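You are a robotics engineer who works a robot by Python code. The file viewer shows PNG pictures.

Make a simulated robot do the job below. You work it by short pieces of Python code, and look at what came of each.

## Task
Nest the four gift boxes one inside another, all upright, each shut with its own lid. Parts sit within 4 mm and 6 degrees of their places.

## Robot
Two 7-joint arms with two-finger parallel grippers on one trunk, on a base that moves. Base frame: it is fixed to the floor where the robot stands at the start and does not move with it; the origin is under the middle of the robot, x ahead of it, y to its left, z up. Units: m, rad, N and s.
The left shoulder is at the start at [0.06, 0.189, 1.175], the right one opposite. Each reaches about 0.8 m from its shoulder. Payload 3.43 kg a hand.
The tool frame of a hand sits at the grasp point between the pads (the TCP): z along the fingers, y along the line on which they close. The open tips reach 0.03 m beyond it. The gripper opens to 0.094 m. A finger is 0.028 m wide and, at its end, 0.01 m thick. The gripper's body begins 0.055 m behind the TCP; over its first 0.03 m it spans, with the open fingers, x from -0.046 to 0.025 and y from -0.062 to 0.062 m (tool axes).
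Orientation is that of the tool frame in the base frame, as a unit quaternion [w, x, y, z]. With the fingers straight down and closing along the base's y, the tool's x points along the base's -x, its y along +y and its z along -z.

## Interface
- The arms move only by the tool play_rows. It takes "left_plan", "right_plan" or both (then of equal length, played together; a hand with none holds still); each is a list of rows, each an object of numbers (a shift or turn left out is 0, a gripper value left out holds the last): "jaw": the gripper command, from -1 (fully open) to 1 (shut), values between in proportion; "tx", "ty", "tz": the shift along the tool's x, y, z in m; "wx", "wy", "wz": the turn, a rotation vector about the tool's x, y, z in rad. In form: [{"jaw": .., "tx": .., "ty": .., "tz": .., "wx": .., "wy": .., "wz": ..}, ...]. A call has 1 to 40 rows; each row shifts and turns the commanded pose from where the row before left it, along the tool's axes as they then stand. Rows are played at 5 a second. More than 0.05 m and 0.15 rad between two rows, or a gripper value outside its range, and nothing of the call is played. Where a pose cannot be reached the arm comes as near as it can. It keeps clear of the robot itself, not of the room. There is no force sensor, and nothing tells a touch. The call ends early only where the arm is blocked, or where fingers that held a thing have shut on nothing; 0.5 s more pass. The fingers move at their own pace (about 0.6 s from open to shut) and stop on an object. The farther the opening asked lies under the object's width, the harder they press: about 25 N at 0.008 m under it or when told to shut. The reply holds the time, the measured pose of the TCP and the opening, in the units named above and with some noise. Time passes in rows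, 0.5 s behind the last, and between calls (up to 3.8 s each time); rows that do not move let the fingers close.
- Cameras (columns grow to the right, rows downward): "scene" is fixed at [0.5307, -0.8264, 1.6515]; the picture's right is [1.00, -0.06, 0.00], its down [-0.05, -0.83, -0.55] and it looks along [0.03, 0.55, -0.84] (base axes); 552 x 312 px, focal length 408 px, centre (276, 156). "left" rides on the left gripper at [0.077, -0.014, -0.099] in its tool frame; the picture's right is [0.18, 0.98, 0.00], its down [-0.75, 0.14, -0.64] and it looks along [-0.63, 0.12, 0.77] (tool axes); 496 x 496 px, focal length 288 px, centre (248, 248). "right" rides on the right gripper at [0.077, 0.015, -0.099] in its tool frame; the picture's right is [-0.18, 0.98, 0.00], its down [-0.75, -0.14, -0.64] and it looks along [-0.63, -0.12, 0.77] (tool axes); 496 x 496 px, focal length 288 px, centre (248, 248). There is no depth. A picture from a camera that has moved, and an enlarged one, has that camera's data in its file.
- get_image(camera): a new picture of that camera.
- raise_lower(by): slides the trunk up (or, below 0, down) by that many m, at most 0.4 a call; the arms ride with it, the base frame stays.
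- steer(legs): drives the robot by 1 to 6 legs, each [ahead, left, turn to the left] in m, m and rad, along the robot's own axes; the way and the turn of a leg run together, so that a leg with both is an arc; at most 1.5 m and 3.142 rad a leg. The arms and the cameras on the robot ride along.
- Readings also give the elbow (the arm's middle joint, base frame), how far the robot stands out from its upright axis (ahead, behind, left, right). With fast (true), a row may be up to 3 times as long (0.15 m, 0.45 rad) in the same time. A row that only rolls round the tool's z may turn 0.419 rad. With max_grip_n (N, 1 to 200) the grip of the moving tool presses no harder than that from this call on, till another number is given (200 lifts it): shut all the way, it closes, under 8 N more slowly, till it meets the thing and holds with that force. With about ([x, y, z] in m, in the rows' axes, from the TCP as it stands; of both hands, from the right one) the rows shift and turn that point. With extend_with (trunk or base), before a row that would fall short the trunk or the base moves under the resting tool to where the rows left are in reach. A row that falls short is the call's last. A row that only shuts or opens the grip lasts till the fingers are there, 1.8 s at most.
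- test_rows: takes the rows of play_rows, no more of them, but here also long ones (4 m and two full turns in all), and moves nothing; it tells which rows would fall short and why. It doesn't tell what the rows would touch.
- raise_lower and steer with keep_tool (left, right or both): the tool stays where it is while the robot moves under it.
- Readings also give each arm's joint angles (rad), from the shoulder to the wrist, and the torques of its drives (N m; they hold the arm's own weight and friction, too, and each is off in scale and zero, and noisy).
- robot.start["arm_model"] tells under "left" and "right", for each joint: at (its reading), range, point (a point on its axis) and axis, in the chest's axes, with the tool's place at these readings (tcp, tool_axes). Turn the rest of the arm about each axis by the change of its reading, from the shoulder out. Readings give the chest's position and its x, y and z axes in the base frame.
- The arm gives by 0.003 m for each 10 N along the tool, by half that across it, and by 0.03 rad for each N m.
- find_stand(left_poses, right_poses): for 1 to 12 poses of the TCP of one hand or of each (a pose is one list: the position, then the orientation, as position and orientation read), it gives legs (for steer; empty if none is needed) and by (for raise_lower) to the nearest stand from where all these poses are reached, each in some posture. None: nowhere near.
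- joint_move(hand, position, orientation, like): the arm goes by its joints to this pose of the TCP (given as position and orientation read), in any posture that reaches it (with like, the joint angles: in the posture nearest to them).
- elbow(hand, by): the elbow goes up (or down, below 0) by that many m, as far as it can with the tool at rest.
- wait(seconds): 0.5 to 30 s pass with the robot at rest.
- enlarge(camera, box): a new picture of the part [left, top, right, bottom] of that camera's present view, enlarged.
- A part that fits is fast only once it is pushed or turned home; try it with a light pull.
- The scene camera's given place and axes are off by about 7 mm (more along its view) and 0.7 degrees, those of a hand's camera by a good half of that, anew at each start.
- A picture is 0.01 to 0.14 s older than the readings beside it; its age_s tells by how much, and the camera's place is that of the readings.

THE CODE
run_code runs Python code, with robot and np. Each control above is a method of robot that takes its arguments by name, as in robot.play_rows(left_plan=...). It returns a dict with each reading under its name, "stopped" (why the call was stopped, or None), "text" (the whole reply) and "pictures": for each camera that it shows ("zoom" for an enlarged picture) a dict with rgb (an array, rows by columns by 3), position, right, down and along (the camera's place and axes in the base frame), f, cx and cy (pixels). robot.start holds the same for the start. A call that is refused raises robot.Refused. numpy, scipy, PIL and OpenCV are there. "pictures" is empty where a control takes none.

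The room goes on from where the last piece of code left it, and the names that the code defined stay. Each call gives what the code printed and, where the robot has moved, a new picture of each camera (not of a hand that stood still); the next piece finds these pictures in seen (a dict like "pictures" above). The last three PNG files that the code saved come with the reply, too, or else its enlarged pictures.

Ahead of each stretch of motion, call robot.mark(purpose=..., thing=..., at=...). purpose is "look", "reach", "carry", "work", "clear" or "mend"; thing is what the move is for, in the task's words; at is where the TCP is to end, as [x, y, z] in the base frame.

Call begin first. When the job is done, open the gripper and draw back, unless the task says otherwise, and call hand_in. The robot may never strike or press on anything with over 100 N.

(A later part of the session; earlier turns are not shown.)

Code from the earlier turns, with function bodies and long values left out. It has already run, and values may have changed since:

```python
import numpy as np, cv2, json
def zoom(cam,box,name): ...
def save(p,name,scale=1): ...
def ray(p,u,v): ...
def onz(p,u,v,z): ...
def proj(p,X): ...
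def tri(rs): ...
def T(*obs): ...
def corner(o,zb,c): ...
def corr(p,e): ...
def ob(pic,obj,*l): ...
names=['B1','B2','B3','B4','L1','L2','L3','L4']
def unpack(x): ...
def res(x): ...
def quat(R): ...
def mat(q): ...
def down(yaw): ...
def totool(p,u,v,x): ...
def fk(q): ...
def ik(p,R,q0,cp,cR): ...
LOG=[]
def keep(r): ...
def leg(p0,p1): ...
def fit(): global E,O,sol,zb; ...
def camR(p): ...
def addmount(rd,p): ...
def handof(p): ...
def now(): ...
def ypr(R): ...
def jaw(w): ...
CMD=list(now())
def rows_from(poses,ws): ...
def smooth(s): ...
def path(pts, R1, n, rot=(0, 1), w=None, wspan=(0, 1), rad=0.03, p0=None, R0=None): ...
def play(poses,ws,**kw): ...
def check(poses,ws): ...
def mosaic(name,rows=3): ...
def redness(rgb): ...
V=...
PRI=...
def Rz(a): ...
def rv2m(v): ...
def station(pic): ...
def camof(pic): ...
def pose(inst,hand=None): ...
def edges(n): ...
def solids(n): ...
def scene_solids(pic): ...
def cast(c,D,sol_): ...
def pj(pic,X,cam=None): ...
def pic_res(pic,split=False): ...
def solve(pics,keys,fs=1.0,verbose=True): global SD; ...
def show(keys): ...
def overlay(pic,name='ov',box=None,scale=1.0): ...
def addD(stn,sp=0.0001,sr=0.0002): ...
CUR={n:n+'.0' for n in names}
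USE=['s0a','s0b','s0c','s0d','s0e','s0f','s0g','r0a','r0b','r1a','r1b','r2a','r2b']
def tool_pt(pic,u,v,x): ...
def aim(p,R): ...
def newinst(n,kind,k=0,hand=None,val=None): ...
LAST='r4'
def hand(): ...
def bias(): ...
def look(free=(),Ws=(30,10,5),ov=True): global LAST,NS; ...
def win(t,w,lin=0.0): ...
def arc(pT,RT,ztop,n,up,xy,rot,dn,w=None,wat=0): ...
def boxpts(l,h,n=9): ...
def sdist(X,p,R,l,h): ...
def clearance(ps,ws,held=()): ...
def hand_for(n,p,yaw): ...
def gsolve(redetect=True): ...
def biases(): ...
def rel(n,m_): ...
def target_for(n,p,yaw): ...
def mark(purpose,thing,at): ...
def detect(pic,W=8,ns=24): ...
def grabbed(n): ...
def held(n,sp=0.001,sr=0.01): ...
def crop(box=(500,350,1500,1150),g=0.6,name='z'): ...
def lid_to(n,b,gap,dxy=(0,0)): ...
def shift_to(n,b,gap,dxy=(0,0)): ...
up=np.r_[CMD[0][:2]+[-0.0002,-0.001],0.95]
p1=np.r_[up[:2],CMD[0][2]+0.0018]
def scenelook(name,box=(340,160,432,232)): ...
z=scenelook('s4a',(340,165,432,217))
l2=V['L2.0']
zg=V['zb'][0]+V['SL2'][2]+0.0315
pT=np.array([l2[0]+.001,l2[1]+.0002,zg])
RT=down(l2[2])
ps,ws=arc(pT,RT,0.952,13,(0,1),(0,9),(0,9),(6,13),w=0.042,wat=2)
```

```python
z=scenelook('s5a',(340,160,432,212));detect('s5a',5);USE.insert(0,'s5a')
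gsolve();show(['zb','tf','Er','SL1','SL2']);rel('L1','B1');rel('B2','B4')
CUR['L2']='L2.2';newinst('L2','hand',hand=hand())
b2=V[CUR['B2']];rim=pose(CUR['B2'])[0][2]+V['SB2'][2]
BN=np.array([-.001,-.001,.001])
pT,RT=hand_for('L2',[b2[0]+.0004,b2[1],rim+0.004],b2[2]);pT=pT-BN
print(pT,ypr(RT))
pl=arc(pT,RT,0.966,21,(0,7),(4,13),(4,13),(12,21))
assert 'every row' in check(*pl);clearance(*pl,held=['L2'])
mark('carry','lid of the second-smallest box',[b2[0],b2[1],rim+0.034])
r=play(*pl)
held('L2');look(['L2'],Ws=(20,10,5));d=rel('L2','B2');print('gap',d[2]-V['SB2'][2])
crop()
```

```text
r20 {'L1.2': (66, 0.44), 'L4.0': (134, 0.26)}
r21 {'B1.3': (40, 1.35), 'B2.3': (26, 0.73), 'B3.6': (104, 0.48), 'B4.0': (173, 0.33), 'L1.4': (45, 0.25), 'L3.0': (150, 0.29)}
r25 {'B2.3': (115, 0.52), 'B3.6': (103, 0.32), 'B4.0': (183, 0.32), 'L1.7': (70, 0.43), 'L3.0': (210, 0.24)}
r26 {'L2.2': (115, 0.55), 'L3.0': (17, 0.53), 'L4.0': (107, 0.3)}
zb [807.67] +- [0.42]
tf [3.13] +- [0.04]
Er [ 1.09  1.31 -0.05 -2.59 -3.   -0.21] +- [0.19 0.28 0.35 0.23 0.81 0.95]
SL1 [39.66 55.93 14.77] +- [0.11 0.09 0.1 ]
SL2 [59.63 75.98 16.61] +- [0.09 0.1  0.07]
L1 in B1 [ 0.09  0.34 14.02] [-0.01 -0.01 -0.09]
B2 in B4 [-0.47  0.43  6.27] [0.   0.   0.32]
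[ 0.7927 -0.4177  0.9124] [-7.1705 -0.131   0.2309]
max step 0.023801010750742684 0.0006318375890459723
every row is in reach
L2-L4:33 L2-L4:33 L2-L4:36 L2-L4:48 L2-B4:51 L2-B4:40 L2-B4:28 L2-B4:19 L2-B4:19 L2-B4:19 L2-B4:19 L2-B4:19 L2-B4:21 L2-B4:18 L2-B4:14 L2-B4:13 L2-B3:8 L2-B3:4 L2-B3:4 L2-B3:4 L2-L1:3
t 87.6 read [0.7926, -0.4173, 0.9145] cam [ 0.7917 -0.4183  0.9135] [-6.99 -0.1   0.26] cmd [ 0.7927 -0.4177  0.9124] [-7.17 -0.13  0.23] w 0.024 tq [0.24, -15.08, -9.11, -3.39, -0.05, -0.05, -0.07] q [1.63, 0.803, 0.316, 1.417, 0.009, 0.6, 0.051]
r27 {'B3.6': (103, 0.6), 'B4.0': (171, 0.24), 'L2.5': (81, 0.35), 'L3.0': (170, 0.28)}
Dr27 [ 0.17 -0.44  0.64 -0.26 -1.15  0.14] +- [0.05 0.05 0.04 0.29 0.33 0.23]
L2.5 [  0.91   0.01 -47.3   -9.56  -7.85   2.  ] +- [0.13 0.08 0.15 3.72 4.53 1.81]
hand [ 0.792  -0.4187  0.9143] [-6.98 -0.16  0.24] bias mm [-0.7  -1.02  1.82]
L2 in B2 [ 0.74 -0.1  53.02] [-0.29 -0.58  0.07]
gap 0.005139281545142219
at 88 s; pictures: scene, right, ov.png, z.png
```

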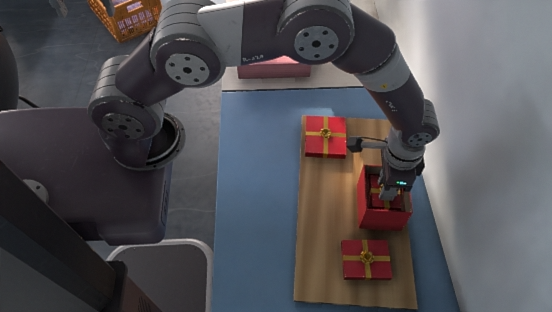

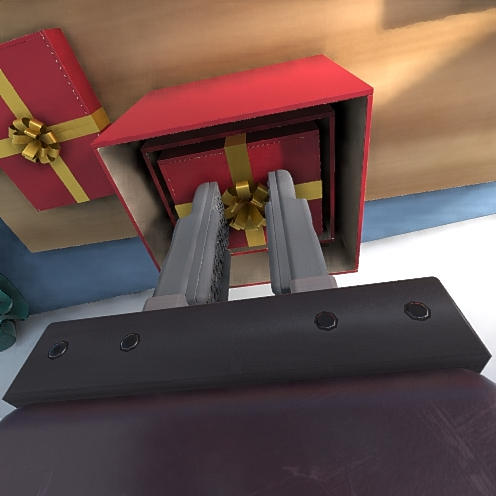

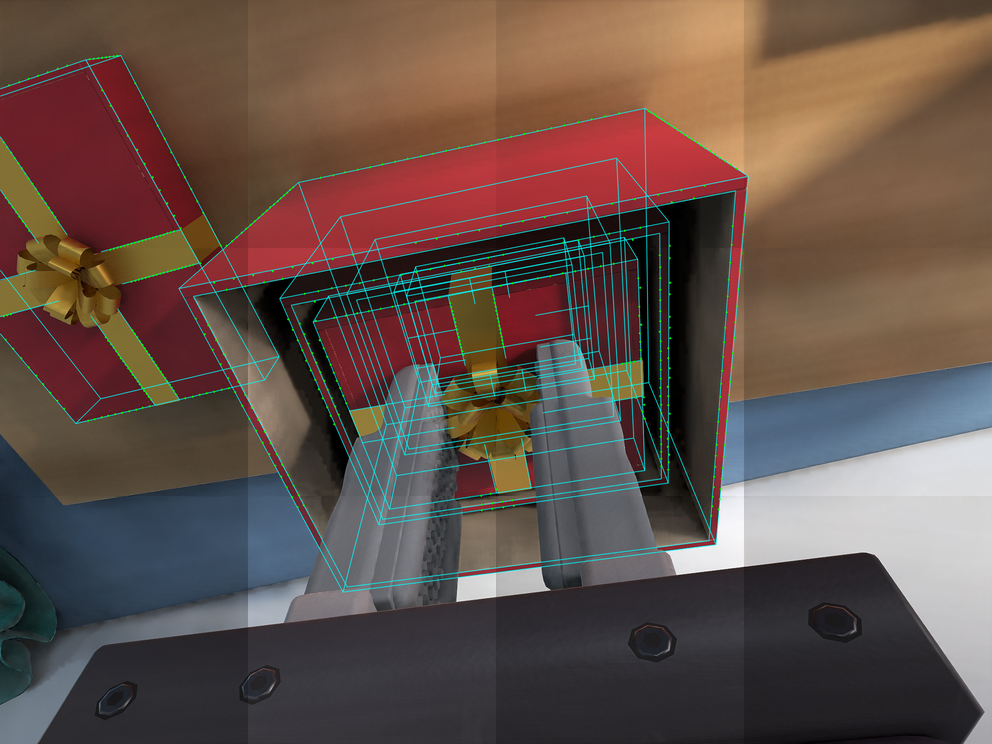

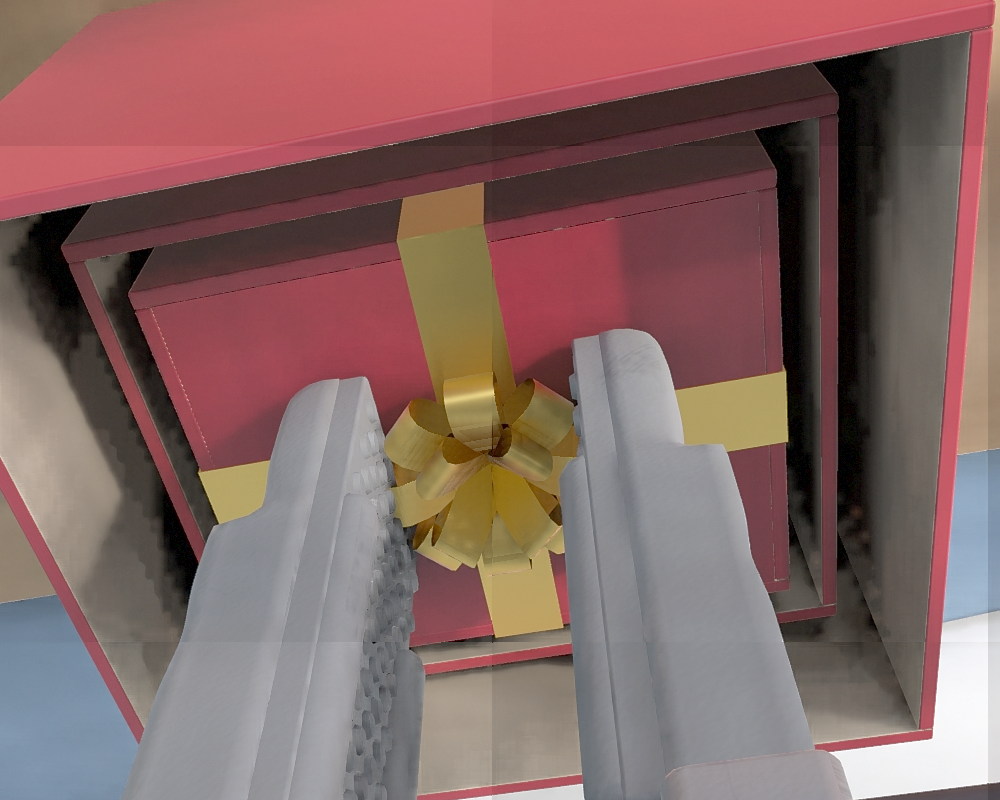

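```python
def enter(n,b,dxy=(0,0),R=None):
    pB=shift_to(n,b,-0.004);pB[:2]=CMD[0][:2]+dxy
    R=CMD[1] if R is None else R
    ps=[(np.r_[pB[:2],CMD[0][2]+(pB[2]-CMD[0][2])*f],R) for f in (.15,.35,.55,.8,1)]
    r=play(ps,[None]*5)
    old=V[CUR[n]].copy();held(n);look([n],Ws=(20,10,5),ov=False);d=rel(n,b)
    eng=V['S'+b][2]-d[2];print('engaged',eng,'slip',((V[CUR[n]]-old)*1000).round(2))
    return eng>0.003 and np.abs(V[CUR[n]]-old)[3:5].max()<0.025
def press(n,b,thing):
    pB=shift_to(n,b,-V['S'+n][2]-0.0005);pB[:2]=CMD[0][:2]
    mark('work',thing,pB)
    r=play(*path([pB],CMD[1],5))
    held(n);look([n],Ws=(20,10,5),ov=False);d=rel(n,b);print('engaged',V['S'+b][2]-d[2],'top over rim',d[2]+V['S'+n][2]-V['S'+b][2])
ok=enter('L2','B2',(-0.0001,0.0001));print(ok)
if ok: press('L2','B2','lid of the second-smallest box')
crop()
```

```text
t 88.9 read [0.7925, -0.4169, 0.9055] cam [ 0.7915 -0.4175  0.9043] [-7.04 -0.12  0.27] cmd [ 0.7926 -0.4176  0.9033] [-7.17 -0.13  0.23] w 0.024 tq [0.16, -15.37, -9.15, -3.18, -0.06, -0.07, -0.06] q [1.63, 0.824, 0.321, 1.407, 0.01, 0.586, 0.051]
r28 {'B3.6': (98, 0.37), 'B4.0': (164, 0.27), 'L2.6': (74, 0.18), 'L3.0': (153, 0.27)}
Dr28 [ 0.13 -0.88  0.72 -0.32 -0.8   0.76] +- [0.05 0.05 0.04 0.29 0.32 0.24]
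L2.6 [  0.97  -0.04 -47.31 -12.48  -8.97   0.92] +- [0.14 0.09 0.16 3.67 4.63 1.78]
hand [ 0.7918 -0.4184  0.9051] [-7.   -0.16  0.25] bias mm [-0.85 -0.77  1.83]
L2 in B2 [ 0.5   0.17 43.87] [-0.45 -0.64 -0.01]
engaged 0.004002842791950609 slip [ 0.05 -0.05 -0.01 -2.93 -1.12 -1.07]
True
t 90.1 read [0.7927, -0.4172, 0.896] cam [ 0.7924 -0.4185  0.8953] [-7.02 -0.25  0.26] cmd [ 0.7926 -0.4176  0.8902] [-7.17 -0.13  0.23] w 0.024 tq [-0.39, -10.86, -6.61, -2.19, -0.06, -0.24, -0.05] q [1.628, 0.85, 0.326, 1.389, 0.009, 0.571, 0.052]
r29 {'B3.6': (96, 0.37), 'B4.0': (158, 0.33), 'L2.7': (47, 0.23), 'L3.0': (135, 0.26)}
Dr29 [-0.91  0.47 -0.41 -0.46 -0.3   0.55] +- [0.05 0.05 0.04 0.29 0.32 0.23]
L2.7 [  1.12   0.   -47.37 -13.39  -6.11   4.49] +- [0.23 0.11 0.25 5.11 6.29 3.22]
hand [ 0.7915 -0.418   0.8949] [-6.99 -0.26  0.24] bias mm [-1.1  -0.42  4.75]
L2 in B2 [ 0.44  0.53 33.63] [-0.5  -0.58  0.2 ]
engaged 0.014243182937509022 top over rim 0.0023659208181348174
at 90 s; pictures: scene, right, z.png
```

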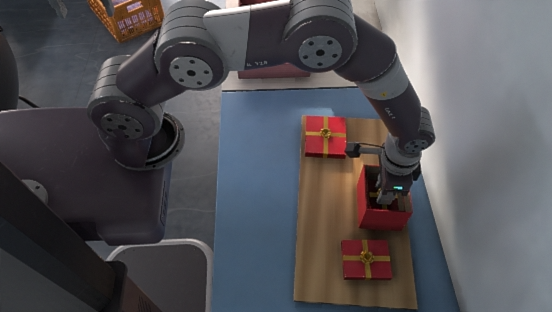

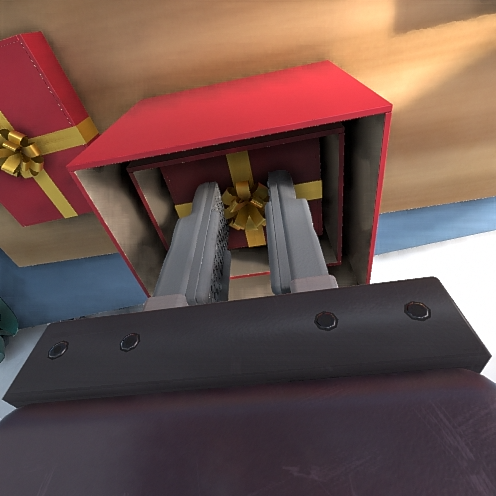

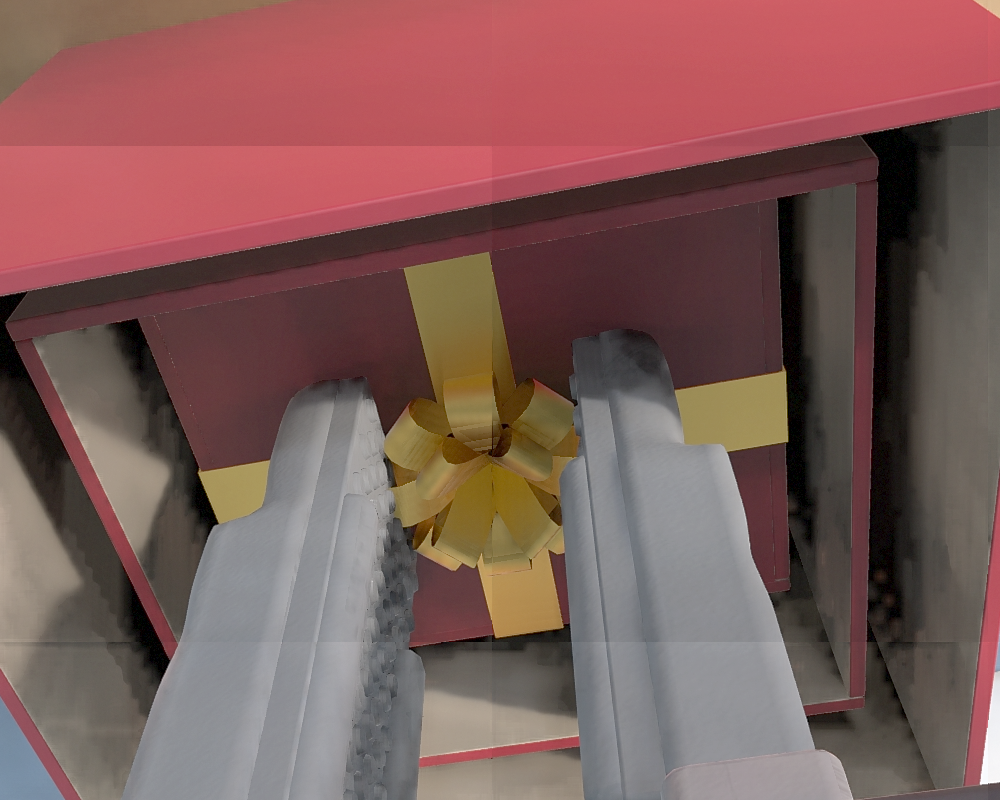

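```python
def release(n,thing,z,back=0.0025):
    up=np.r_[CMD[0][:2],z];mark('clear',thing,up)
    p1=CMD[0]+[0,0,back]
    newinst(n,'free',hand=hand())
    ps,ws=path([up],CMD[1],5,w=0.04,p0=p1)
    return play([(p1,CMD[1]),(p1,CMD[1])]+ps,[None,0.04]+ws)
r=release('L2','lid of the second-smallest box',0.953)
DONE={n:CUR.pop(n) for n in ('B1','L1')};names=[n for n in names if n not in DONE]
look(['L2'],Ws=(20,10,5),ov=False);USE.append(LAST);d=rel('L2','B2');rel('L2','B4');crop((600,200,1400,900))
assert abs(d[2]+V['SL2'][2]-V['SB2'][2]-0.003)<0.002
l3=V['L3.0'];zg=V['zb'][0]+V['SL3'][2]+0.031
pT=np.array([l3[0]+.0012,l3[1]+.001,zg]);RT=down(l3[2]-np.pi/2)
ps,ws=arc(pT,RT,0.953,13,(0,1),(0,9),(0,9),(6,13))
assert 'every row' in check(ps,ws);clearance(ps,ws)
mark('reach','lid of the second-largest box',pT)
r=play(ps+[ps[-1]],ws+[0.0])
newinst('L3','level',0);look(['L3'],ov=False);grabbed('L3');overlay(LAST,scale=.5)
```

```text
t 92.1 read [0.7924, -0.4158, 0.9539] cam [ 0.7926 -0.4157  0.9552] [-6.94 -0.23  0.2 ] cmd [ 0.7926 -0.4176  0.953 ] [-7.17 -0.13  0.23] w 0.0399 tq [0.21, -14.12, -9.54, -3.89, -0.07, 0.1, -0.05] q [1.627, 0.717, 0.293, 1.45, 0.007, 0.675, 0.058]
r30 {'B3.6': (107, 0.27), 'B4.0': (176, 0.36), 'L2.8': (119, 0.18), 'L3.0': (210, 0.2)}
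Dr30 [-0.96 -0.98 -1.09 -0.79 -0.25 -0.31] +- [0.07 0.07 0.06 0.32 0.34 0.24]
L2.8 [ 792.27 -418.09  849.15   -1.43  -15.74 -112.36] +- [0.16 0.12 0.3  5.48 5.64 2.01]
hand [ 0.7917 -0.4168  0.9542] [-6.96 -0.25  0.15] bias mm [-0.97  0.82  1.18]
L2 in B2 [-0.12  0.33 35.21] [ 0.02 -0.9   0.5 ]
L2 in B4 [-0.59  0.76 41.48] [ 0.03 -0.9   0.82]
max step 0.02220706336376918 0.007047125996903984
every row is in reach
finger-B4:30 finger-B4:24 finger-B4:23 finger-B4:24 finger-B4:23 finger-B4:23 finger-B4:27 finger-B4:34 finger-B4:39 finger-L3:23 finger-L3:6 finger-L3:4 finger-L3:1
t 96.0 read [0.7429, -0.5405, 0.8565] cam [ 0.7418 -0.5419  0.8571] [-4.09 -0.03 -0.02] cmd [ 0.7414 -0.5412  0.8572] [-4.15  0.   -0.  ] w 0.0241 tq [-0.08, -14.87, -8.9, -2.98, -0.04, 0.09, -0.07] q [1.925, 0.866, 0.405, 1.424, 0.0, 0.449, -0.286]
r31 {'B4.0': (31, 0.27), 'L3.1': (165, 0.41)}
Dr31 [-0.64  0.04 -0.51 -0.07  0.21 -0.09] +- [0.11 0.12 0.09 0.48 0.48 0.49]
L3.1 [ 739.65 -541.45 1498.99] +- [0.09 0.08 0.78]
hand [ 0.7412 -0.5419  0.8565] [-4.1  -0.02 -0.03] bias mm [-0.19 -0.71 -0.63]
r31 {'B4.0': (31, 0.28), 'L3.2': (165, 0.41)}
L3.3 [  -1.56    0.35  -48.85    0.43    0.43 1570.47] +- [0.]
at 96 s; pictures: scene, right, z.png, ov.png
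```

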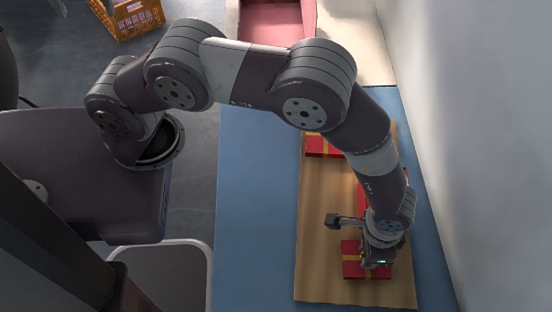

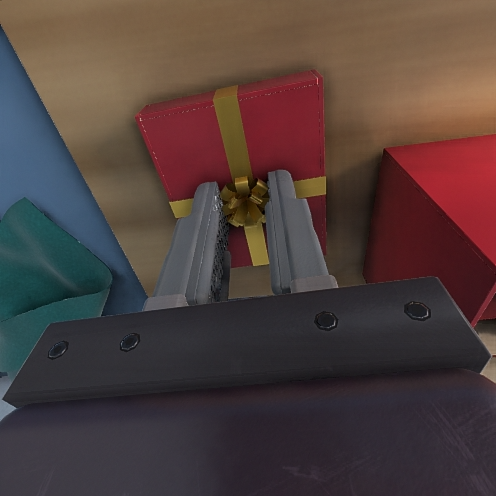

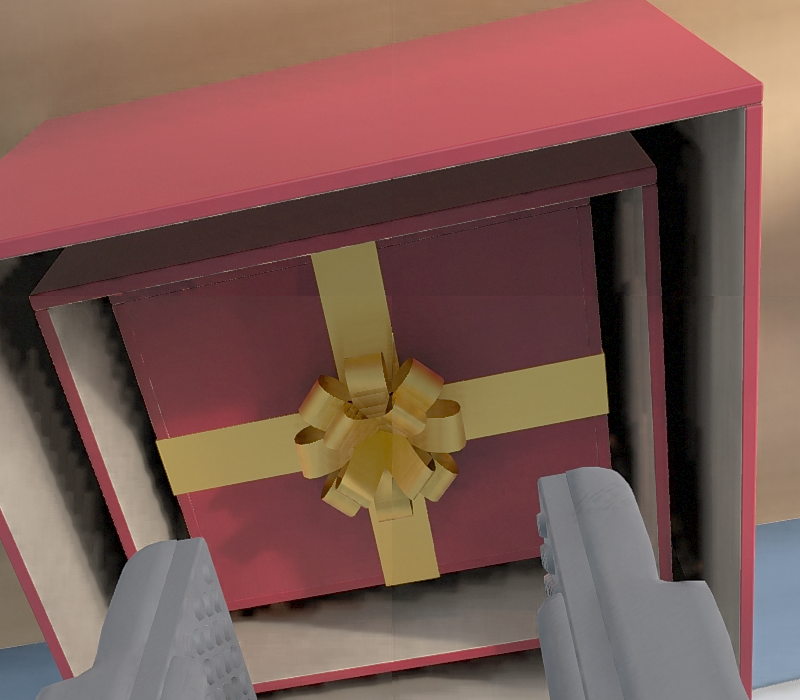

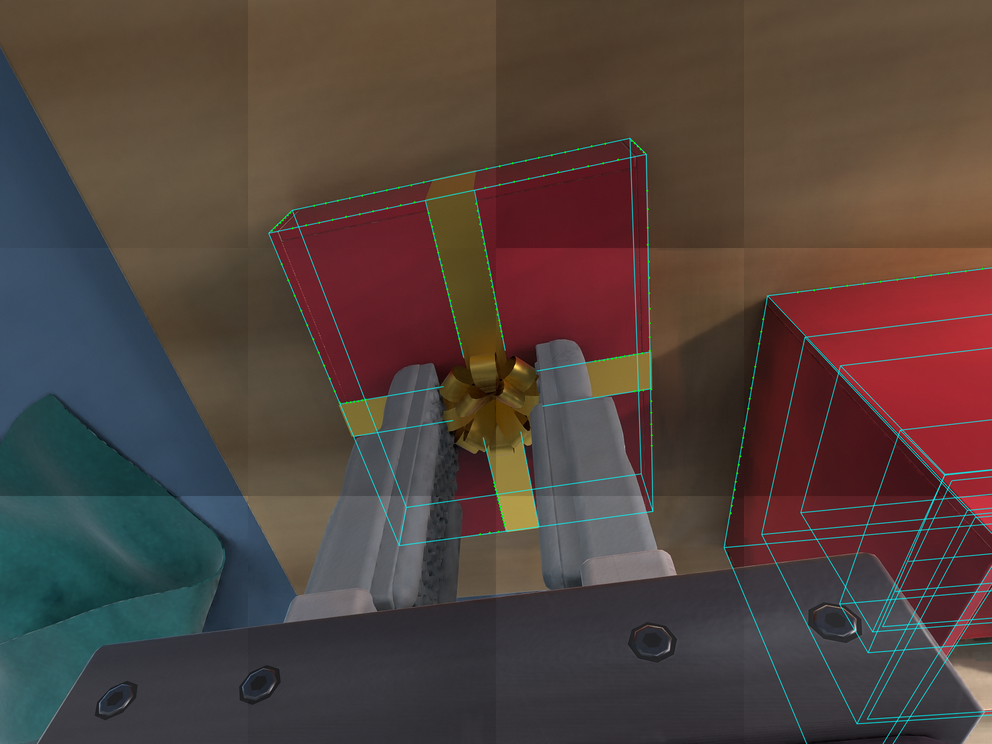

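```python
gsolve();show(['zb','tf','Er','SL3']);rel('B3','B4')
CUR['L3']='L3.2';newinst('L3','hand',hand=hand())
b3=V[CUR['B3']];rim=pose(CUR['B3'])[0][2]+V['SB3'][2]
BN=np.array([-.0008,-.0001,.001])
pT,RT=hand_for('L3',[b3[0],b3[1],rim+0.004],b3[2]+np.pi);pT=pT-BN
print(pT,ypr(RT))
pl=arc(pT,RT,0.968,23,(0,8),(5,15),(3,16),(15,23))
assert 'every row' in check(*pl);clearance(*pl,held=['L3'])
mark('carry','lid of the second-largest box',[b3[0],b3[1],rim+0.034])
r=play(*pl)
held('L3');look(['L3'],Ws=(20,10,5));d=rel('L3','B3');print('gap',d[2]-V['SB3'][2])
crop((350,150,1550,1150))
```

```text
r25 {'B2.3': (115, 0.53), 'B3.6': (103, 0.35), 'B4.0': (183, 0.31), 'L1.7': (70, 0.43), 'L3.0': (210, 0.25)}
r26 {'L2.2': (114, 0.57), 'L3.0': (17, 0.49), 'L4.0': (108, 0.31)}
r30 {'B3.6': (107, 0.27), 'B4.0': (176, 0.39), 'L2.8': (119, 0.18), 'L3.0': (210, 0.22)}
r31 {'B4.0': (31, 0.26), 'L3.2': (164, 0.39)}
zb [807.71] +- [0.42]
tf [3.14] +- [0.04]
Er [ 1.02  1.31 -0.04 -2.66 -2.89 -0.43] +- [0.18 0.28 0.35 0.22 0.8  0.92]
SL3 [79.73 95.92 18.5 ] +- [0.1  0.1  0.05]
B3 in B4 [1.36 0.78 3.14] [0.   0.   0.34]
[ 0.7956 -0.4167  0.9328] [83.1089 -0.0266  0.0223]
max step 0.020349810659644682 0.140438266142527
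every row is in reach
body-B4:17 body-B4:25 L3-B4:30 L3-B4:27 L3-B4:23 L3-B4:16 L3-B4:12 L3-B4:17 L3-B4:19 L3-B4:19 L3-B4:19 L3-B4:19 L3-B4:19 L3-B4:19 L3-B4:19 L3-B4:18 L3-B4:14 L3-B4:9 L3-B4:3 L3-B4:3 L3-B4:3 L3-B4:3 L3-L2:2
t 101.0 read [0.7961, -0.4141, 0.9325] cam [ 0.7957 -0.4161  0.9337] [83.29  0.13  0.05] cmd [ 0.7956 -0.4167  0.9328] [83.11 -0.03  0.02] w 0.0241 tq [0.33, -14.86, -9.43, -3.63, -0.09, 0.12, -0.08] q [1.623, 0.759, 0.328, 1.398, 0.0, 0.654, -1.51]
r32 {'B4.0': (154, 1.17), 'L3.5': (121, 0.72), 'L4.0': (24, 0.43)}
Dr32 [-0.74 -0.04 -0.52 -0.15  0.04 -1.36] +- [0.08 0.06 0.08 0.36 0.46 0.41]
L3.5 [  -1.88    0.34  -48.39   -0.39    7.1  1570.91] +- [0.09 0.06 0.12 2.52 3.48 0.99]
hand [ 0.7951 -0.4162  0.9332] [83.21  0.14  0.05] bias mm [-0.49  0.5   0.44]
L3 in B3 [ 0.04  0.31 73.95] [  -0.19   -0.59 -179.88]
gap 0.003939609347675052
at 101 s; pictures: scene, right, ov.png, z.png
```

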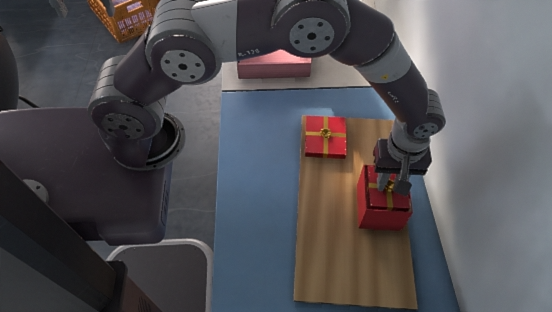

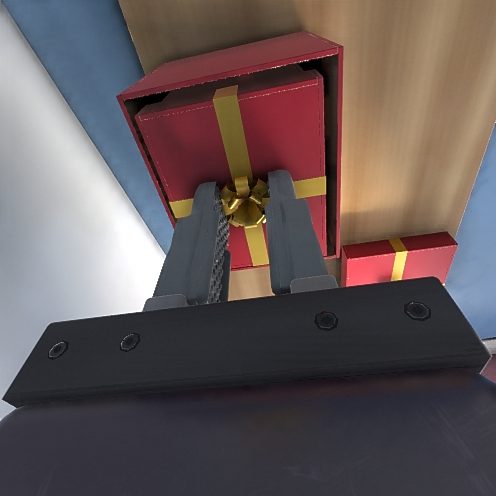

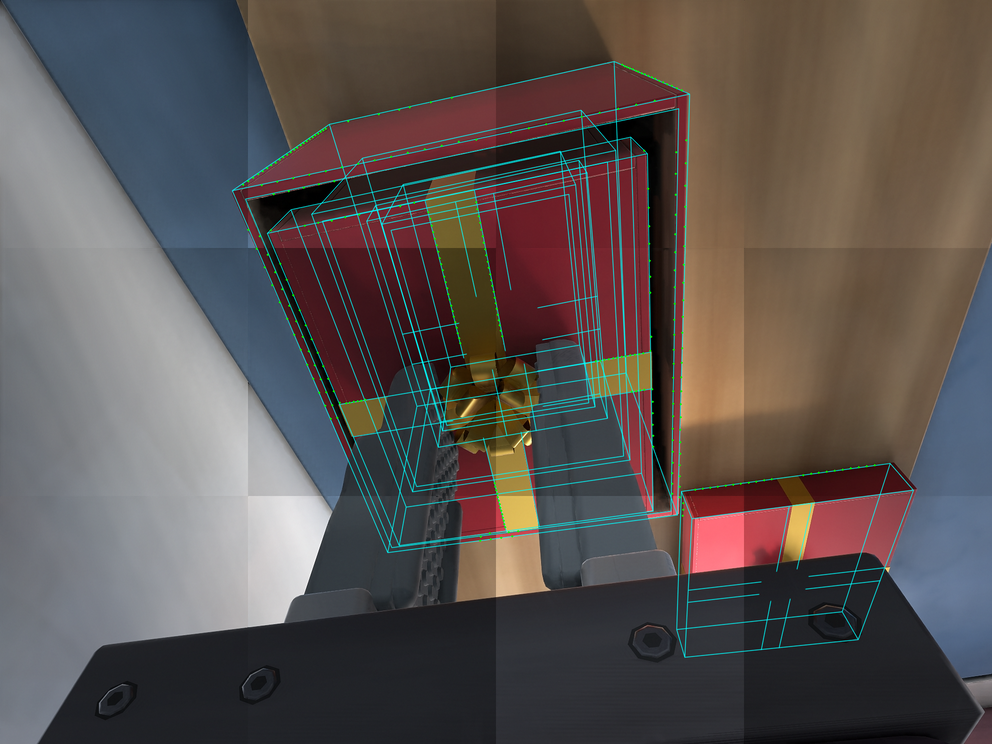

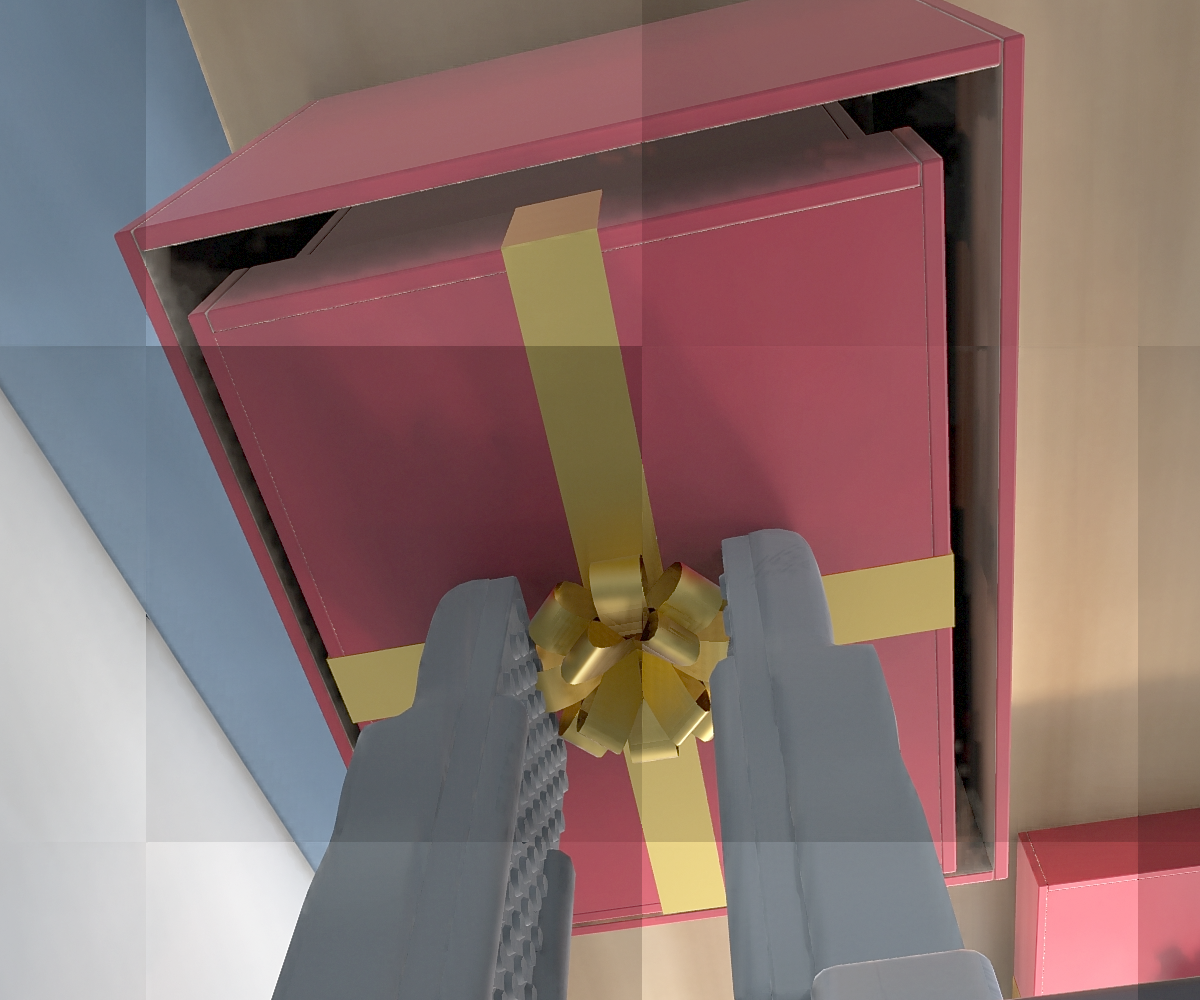

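```python
ok=enter('L3','B3',(0.0003,-0.0003));print(ok)
if ok: press('L3','B3','lid of the second-largest box')
crop((350,150,1550,1150))
```

```text
t 102.3 read [0.7959, -0.417, 0.926] cam [ 0.7952 -0.416   0.9244] [83.29  0.05  0.05] cmd [ 0.7959 -0.417   0.9248] [83.11 -0.03  0.02] w 0.0241 tq [0.29, -15.56, -8.96, -3.46, -0.02, -0.1, -0.13] q [1.625, 0.777, 0.333, 1.389, 0.0, 0.641, -1.511]
r33 {'B4.0': (153, 0.44), 'L3.6': (132, 0.57), 'L4.0': (26, 0.46)}
Dr33 [-0.25 -0.37  0.81 -0.95 -0.2   0.08] +- [0.07 0.06 0.07 0.33 0.44 0.32]
L3.6 [  -1.87    0.27  -48.63   -2.2    13.67 1569.72] +- [0.09 0.06 0.11 2.48 3.06 0.88]
hand [ 0.7949 -0.4165  0.9251] [83.29  0.04 -0.  ] bias mm [-0.93  0.52  0.29]
L3 in B3 [ 0.09 -0.01 65.62] [   0.15   -1.24 -179.87]
engaged 0.004394801720126143 slip [ 0.01 -0.07 -0.24 -1.8   6.57 -1.2 ]
True
t 103.6 read [0.7946, -0.4151, 0.9134] cam [ 0.7951 -0.4177  0.9127] [83.18 -0.08  0.05] cmd [ 0.7959 -0.417   0.9102] [83.11 -0.03  0.02] w 0.0241 tq [0.7, -13.39, -7.3, -2.14, -0.11, 0.25, -0.1] q [1.625, 0.803, 0.342, 1.377, 0.0, 0.618, -1.511]
r34 {'B4.0': (159, 0.34), 'L3.7': (128, 0.47), 'L4.0': (4, 1.84)}
Dr34 [ 0.34  1.62  0.91 -0.32  0.1   0.69] +- [0.07 0.06 0.06 0.38 0.48 0.38]
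L3.7 [  -1.7     0.16  -48.81   -4.07   10.08 1569.61] +- [0.09 0.06 0.11 2.46 2.87 0.85]
hand [ 0.7954 -0.4161  0.9136] [83.22 -0.08  0.03] bias mm [-0.44  0.94  3.37]
L3 in B3 [ 0.73  0.68 53.92] [   0.48   -0.84 -179.95]
engaged 0.016088352071440173 top over rim 0.0024080935605961667
at 104 s; pictures: scene, right, z.png
```

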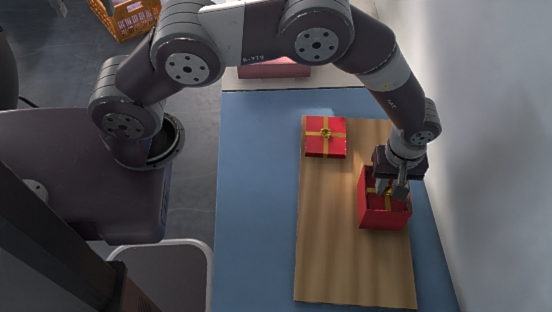

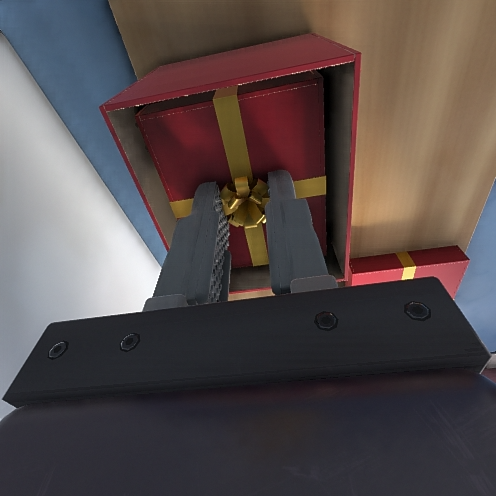

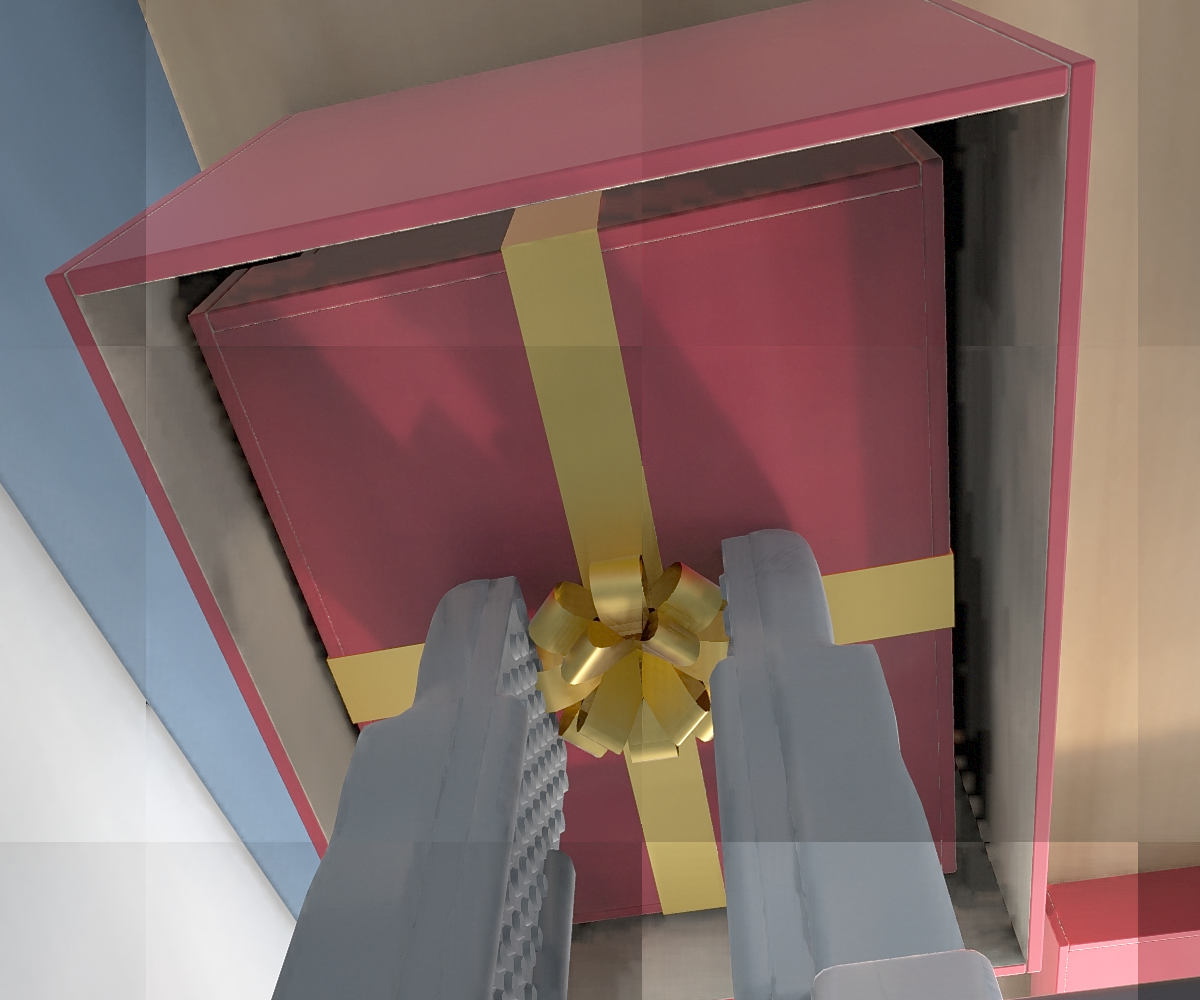

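```python
def release(n,thing,z,back=0.0025,dxy=(0,0),nn=5):
    up=np.r_[CMD[0][:2]+dxy,z];mark('clear',thing,up)
    p1=CMD[0]+[*dxy,back]
    newinst(n,'free',hand=hand())
    ps,ws=path([up],CMD[1],nn,w=0.04,p0=p1)
    return play([(p1,CMD[1]),(p1,CMD[1])]+ps,[None,0.04]+ws)
r=release('L3','lid of the second-largest box',0.953,dxy=(-0.0008,-0.0006),nn=4)
DONE.update({n:CUR.pop(n) for n in ('B2','L2')});names=[n for n in names if n not in DONE]
look(['L3'],Ws=(20,10,5),ov=False);USE.append(LAST);d=rel('L3','B3');d4=rel('L3','B4');crop((450,100,1450,1100))
assert abs(d[2]+V['SL3'][2]-V['SB3'][2]-0.003)<0.002 and np.linalg.norm(d4[:2])<0.003
l4=V['L4.0'];zg=V['zb'][0]+V['SL4'][2]+0.031
pT=np.array([l4[0]+.0012,l4[1]-.0003,zg]);RT=down(l4[2]+np.pi/2)
ps,ws=arc(pT,RT,0.953,14,(0,1),(0,10),(0,10),(6,14))
assert 'every row' in check(ps,ws);clearance(ps,ws)
mark('reach','lid of the largest box',pT)
r=play(ps+[ps[-1]],ws+[0.0])
newinst('L4','level',0);look(['L4'],ov=False);grabbed('L4');overlay(LAST,scale=.5)
```

```text
t 105.4 read [0.7938, -0.4181, 0.9536] cam [ 0.7936 -0.4178  0.9536] [83.19 -0.07 -0.02] cmd [ 0.7951 -0.4176  0.953 ] [83.11 -0.03  0.02] w 0.0399 tq [0.48, -14.46, -9.39, -3.79, 0.0, 0.09, -0.11] q [1.627, 0.712, 0.321, 1.419, 0.0, 0.688, -1.513]
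r35 {'B4.0': (150, 0.54), 'L3.8': (177, 0.31), 'L4.0': (56, 0.61)}
Dr35 [-0.47  0.64  0.2  -0.2  -0.33  1.  ] +- [0.08 0.07 0.08 0.35 0.42 0.3 ]
L3.8 [ 794.34 -417.62  864.43    1.68   -1.6  3024.15] +- [0.08 0.12 0.2  3.6  3.55 0.91]
hand [ 0.7931 -0.4171  0.9538] [83.24 -0.09 -0.03] bias mm [-1.96  0.47  0.81]
L3 in B3 [-0.05  0.68 53.58] [   0.12    0.17 -179.83]
L3 in B4 [ 1.3   1.46 56.72] [   0.12    0.17 -179.49]
max step 0.03266529293767098 0.0007211487293309624
every row is in reach
finger-L3:24 finger-B4:24 finger-B4:23 finger-B4:23 finger-B4:26 finger-B4:45 finger-B4:68 finger-L4:64 finger-L4:49 finger-L4:32 finger-L4:15 finger-L4:4 finger-L4:4 finger-L4:1
t 109.3 read [0.6963, -0.2194, 0.8611] cam [ 0.6968 -0.2185  0.8606] [82.73  0.18 -0.05] cmd [ 0.6963 -0.2202  0.8592] [82.76  0.   -0.  ] w 0.0236 tq [0.41, -13.65, -8.47, -2.7, 0.02, 0.09, -0.14] q [1.126, 0.792, 0.419, 1.587, 0.003, 0.344, -1.005]
r36 {'L4.1': (170, 0.13)}
Dr36 [-0.01 -0.   -0.1   0.09 -0.07  0.  ] +- [0.7  0.7  0.07 0.49 0.47 0.5 ]
L4.1 [ 696.35 -219.2  -125.53] +- [0.7  0.7  0.67]
hand [ 0.6968 -0.2185  0.8605] [82.73  0.18 -0.04] bias mm [0.45 1.69 1.23]
r36 {'L4.2': (170, 0.14)}
L4.3 [   -0.66     0.17   -52.76    -2.96    -1.1  -1569.49] +- [0.]
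at 109 s; pictures: scene, right, z.png, ov.png
```

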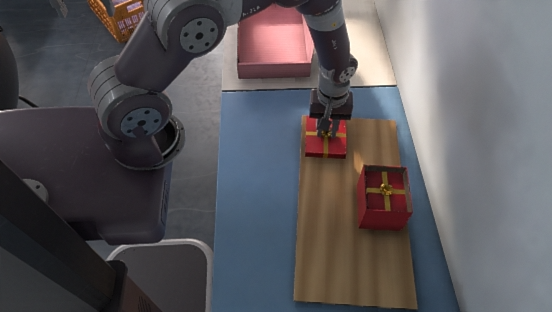

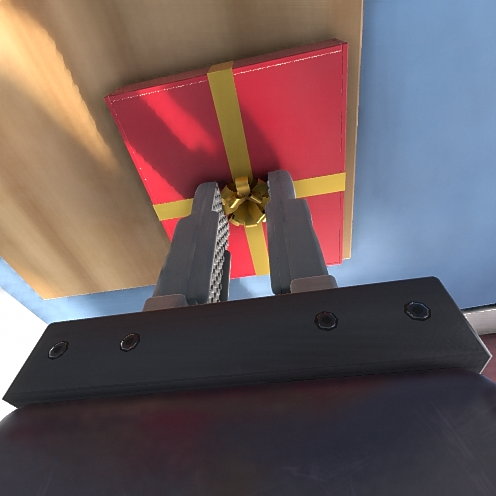

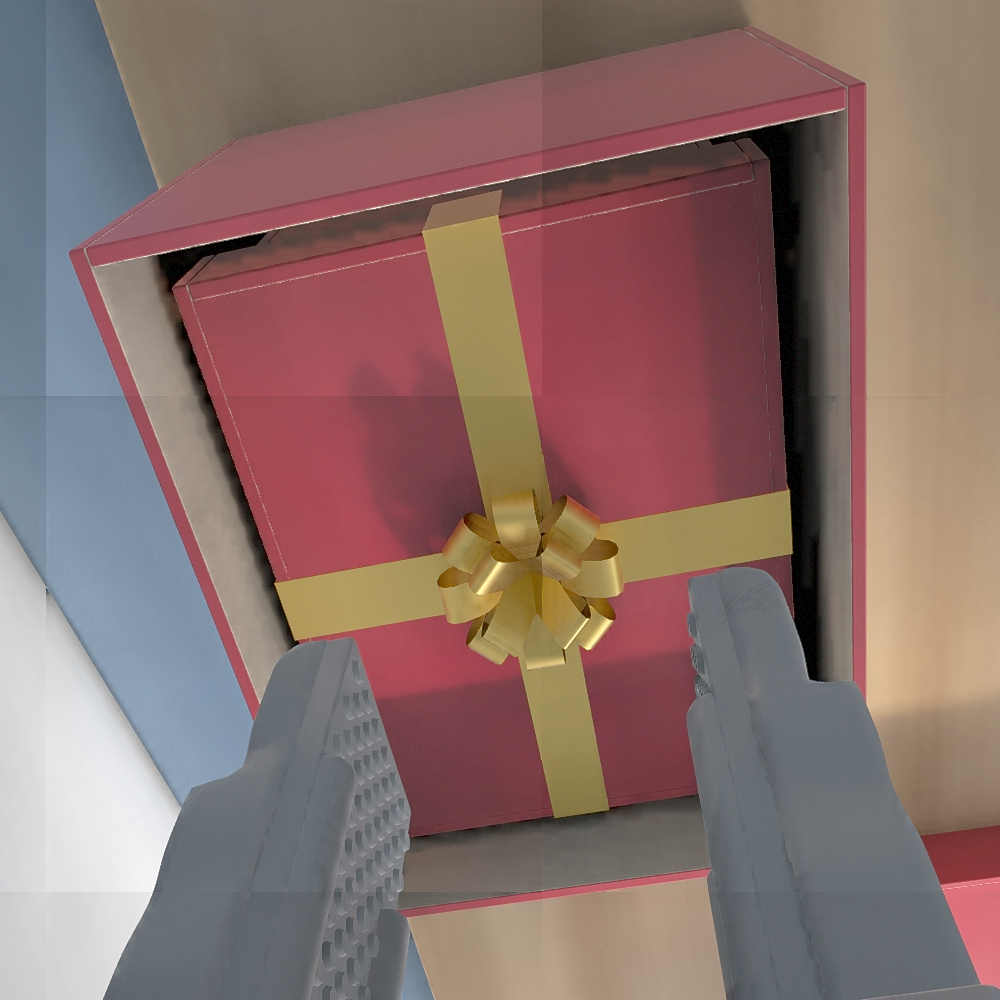

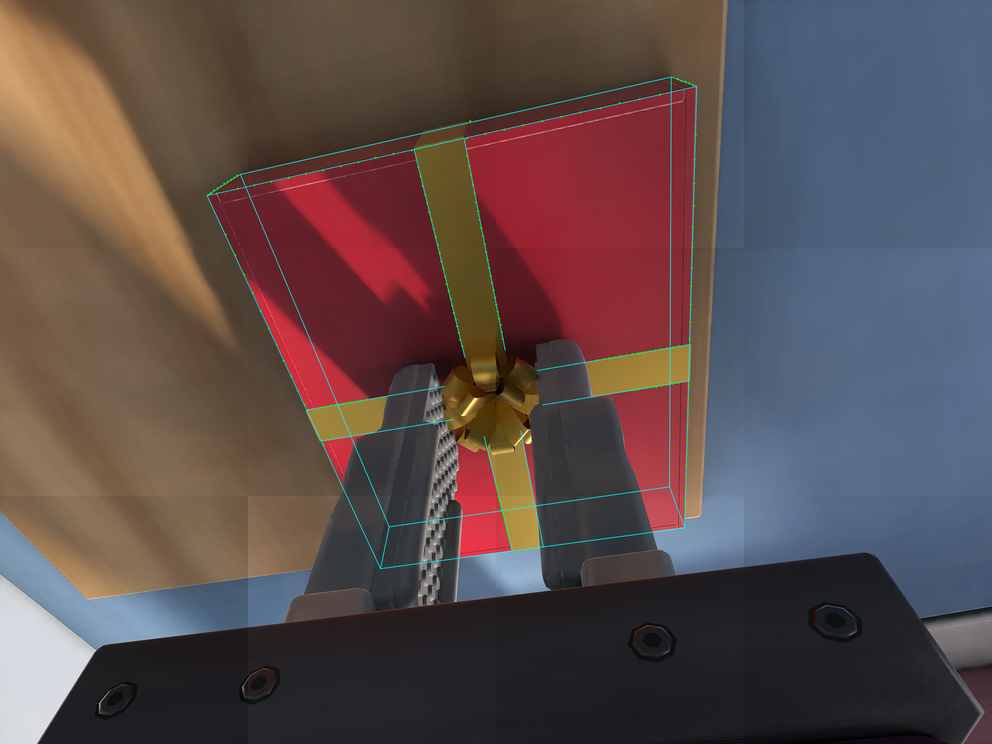

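```python
z=scenelook('s6a',(320,158,450,232));detect('s6a',5);USE.insert(0,'s6a')
gsolve();show(['zb','Er','SL4','SB4','B4.0']);rel('L3','B3');rel('L3','B4')
CUR['L4']='L4.2';newinst('L4','hand',hand=hand())
b4=V[CUR['B4']];rim=V['zb'][0]+V['SB4'][2]
BN=np.array([-.0008,-.0002,.0006])
pT,RT=hand_for('L4',[b4[0],b4[1],rim+0.0045],b4[2]);pT=pT-BN
print(pT,ypr(RT))
pl=arc(pT,RT,0.976,19,(0,8),(2,15),(2,15),(13,19))
assert 'every row' in check(*pl);clearance(*pl,held=['L4'])
mark('carry','lid of the largest box',[b4[0],b4[1],rim+0.035])
r=play(*pl)
held('L4');look(['L4'],Ws=(20,10,5));d=rel('L4','B4');print('gap',d[2]-V['SB4'][2])
z=scenelook('s7a',(320,150,460,232));save(z,'z',2)
```

```text
r30 {'B3.6': (107, 0.28), 'B4.0': (176, 0.4), 'L2.8': (119, 0.18), 'L3.0': (210, 0.23)}
r31 {'B4.0': (31, 0.27), 'L3.2': (164, 0.42)}
r35 {'B4.0': (153, 0.49), 'L3.8': (176, 0.32), 'L4.0': (56, 0.59)}
r36 {'L4.2': (170, 0.13)}
zb [807.7] +- [0.41]
Er [ 1.02  1.31 -0.03 -2.8  -2.85 -0.46] +- [0.18 0.28 0.35 0.21 0.79 0.91]
SL4 [ 99.84 115.69  20.56] +- [0.11 0.13 0.07]
SB4 [ 93.77 109.82  92.01] +- [0.1  0.11 0.11]
B4.0 [ 792.93 -418.93 -126.31] +- [0.2  0.21 1.19]
L3 in B3 [-0.01  0.7  53.7 ] [   0.28    0.31 -179.85]
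L3 in B4 [ 1.34  1.47 56.82] [   0.28    0.31 -179.5 ]
[ 0.7941 -0.4181  0.9564] [82.685   0.1762 -0.0415]
max step 0.02737435944728473 0.00031792346226234837
every row is in reach
:9000 :9000 :9000 :9000 L4-B4:47 L4-B4:31 L4-B4:21 L4-B4:21 L4-B4:24 L4-B4:23 L4-B4:23 L4-B4:23 L4-B4:23 L4-B4:22 L4-B4:18 L4-B4:14 L4-B4:9 L4-B4:5 L4-B4:4
t 113.4 read [0.7931, -0.4176, 0.9584] cam [ 0.7923 -0.4179  0.9574] [82.69  0.13 -0.02] cmd [ 0.7941 -0.4181  0.9564] [82.69  0.18 -0.04] w 0.0236 tq [0.19, -15.29, -9.13, -3.2, -0.06, 0.0, -0.06] q [1.628, 0.726, 0.271, 1.457, 0.0, 0.688, -1.504]
r37 {'B4.0': (35, 0.15), 'L4.5': (173, 0.29)}
Dr37 [ 0.59 -0.1   0.24  0.04 -0.06 -0.02] +- [0.14 0.11 0.64 0.48 0.49 0.5 ]
L4.5 [   -0.66     0.18   -52.85     0.24    -4.25 -1570.01] +- [0.04 0.04 0.08 1.65 2.23 0.49]
hand [ 0.7929 -0.418   0.9577] [82.68  0.13 -0.01] bias mm [-1.24  0.08  1.29]
L4 in B4 [-0.45  0.23 97.11] [ 0.21  0.14 -0.03]
gap 0.005105067465644597
at 113 s; pictures: scene, right, ov.png, z.png
```

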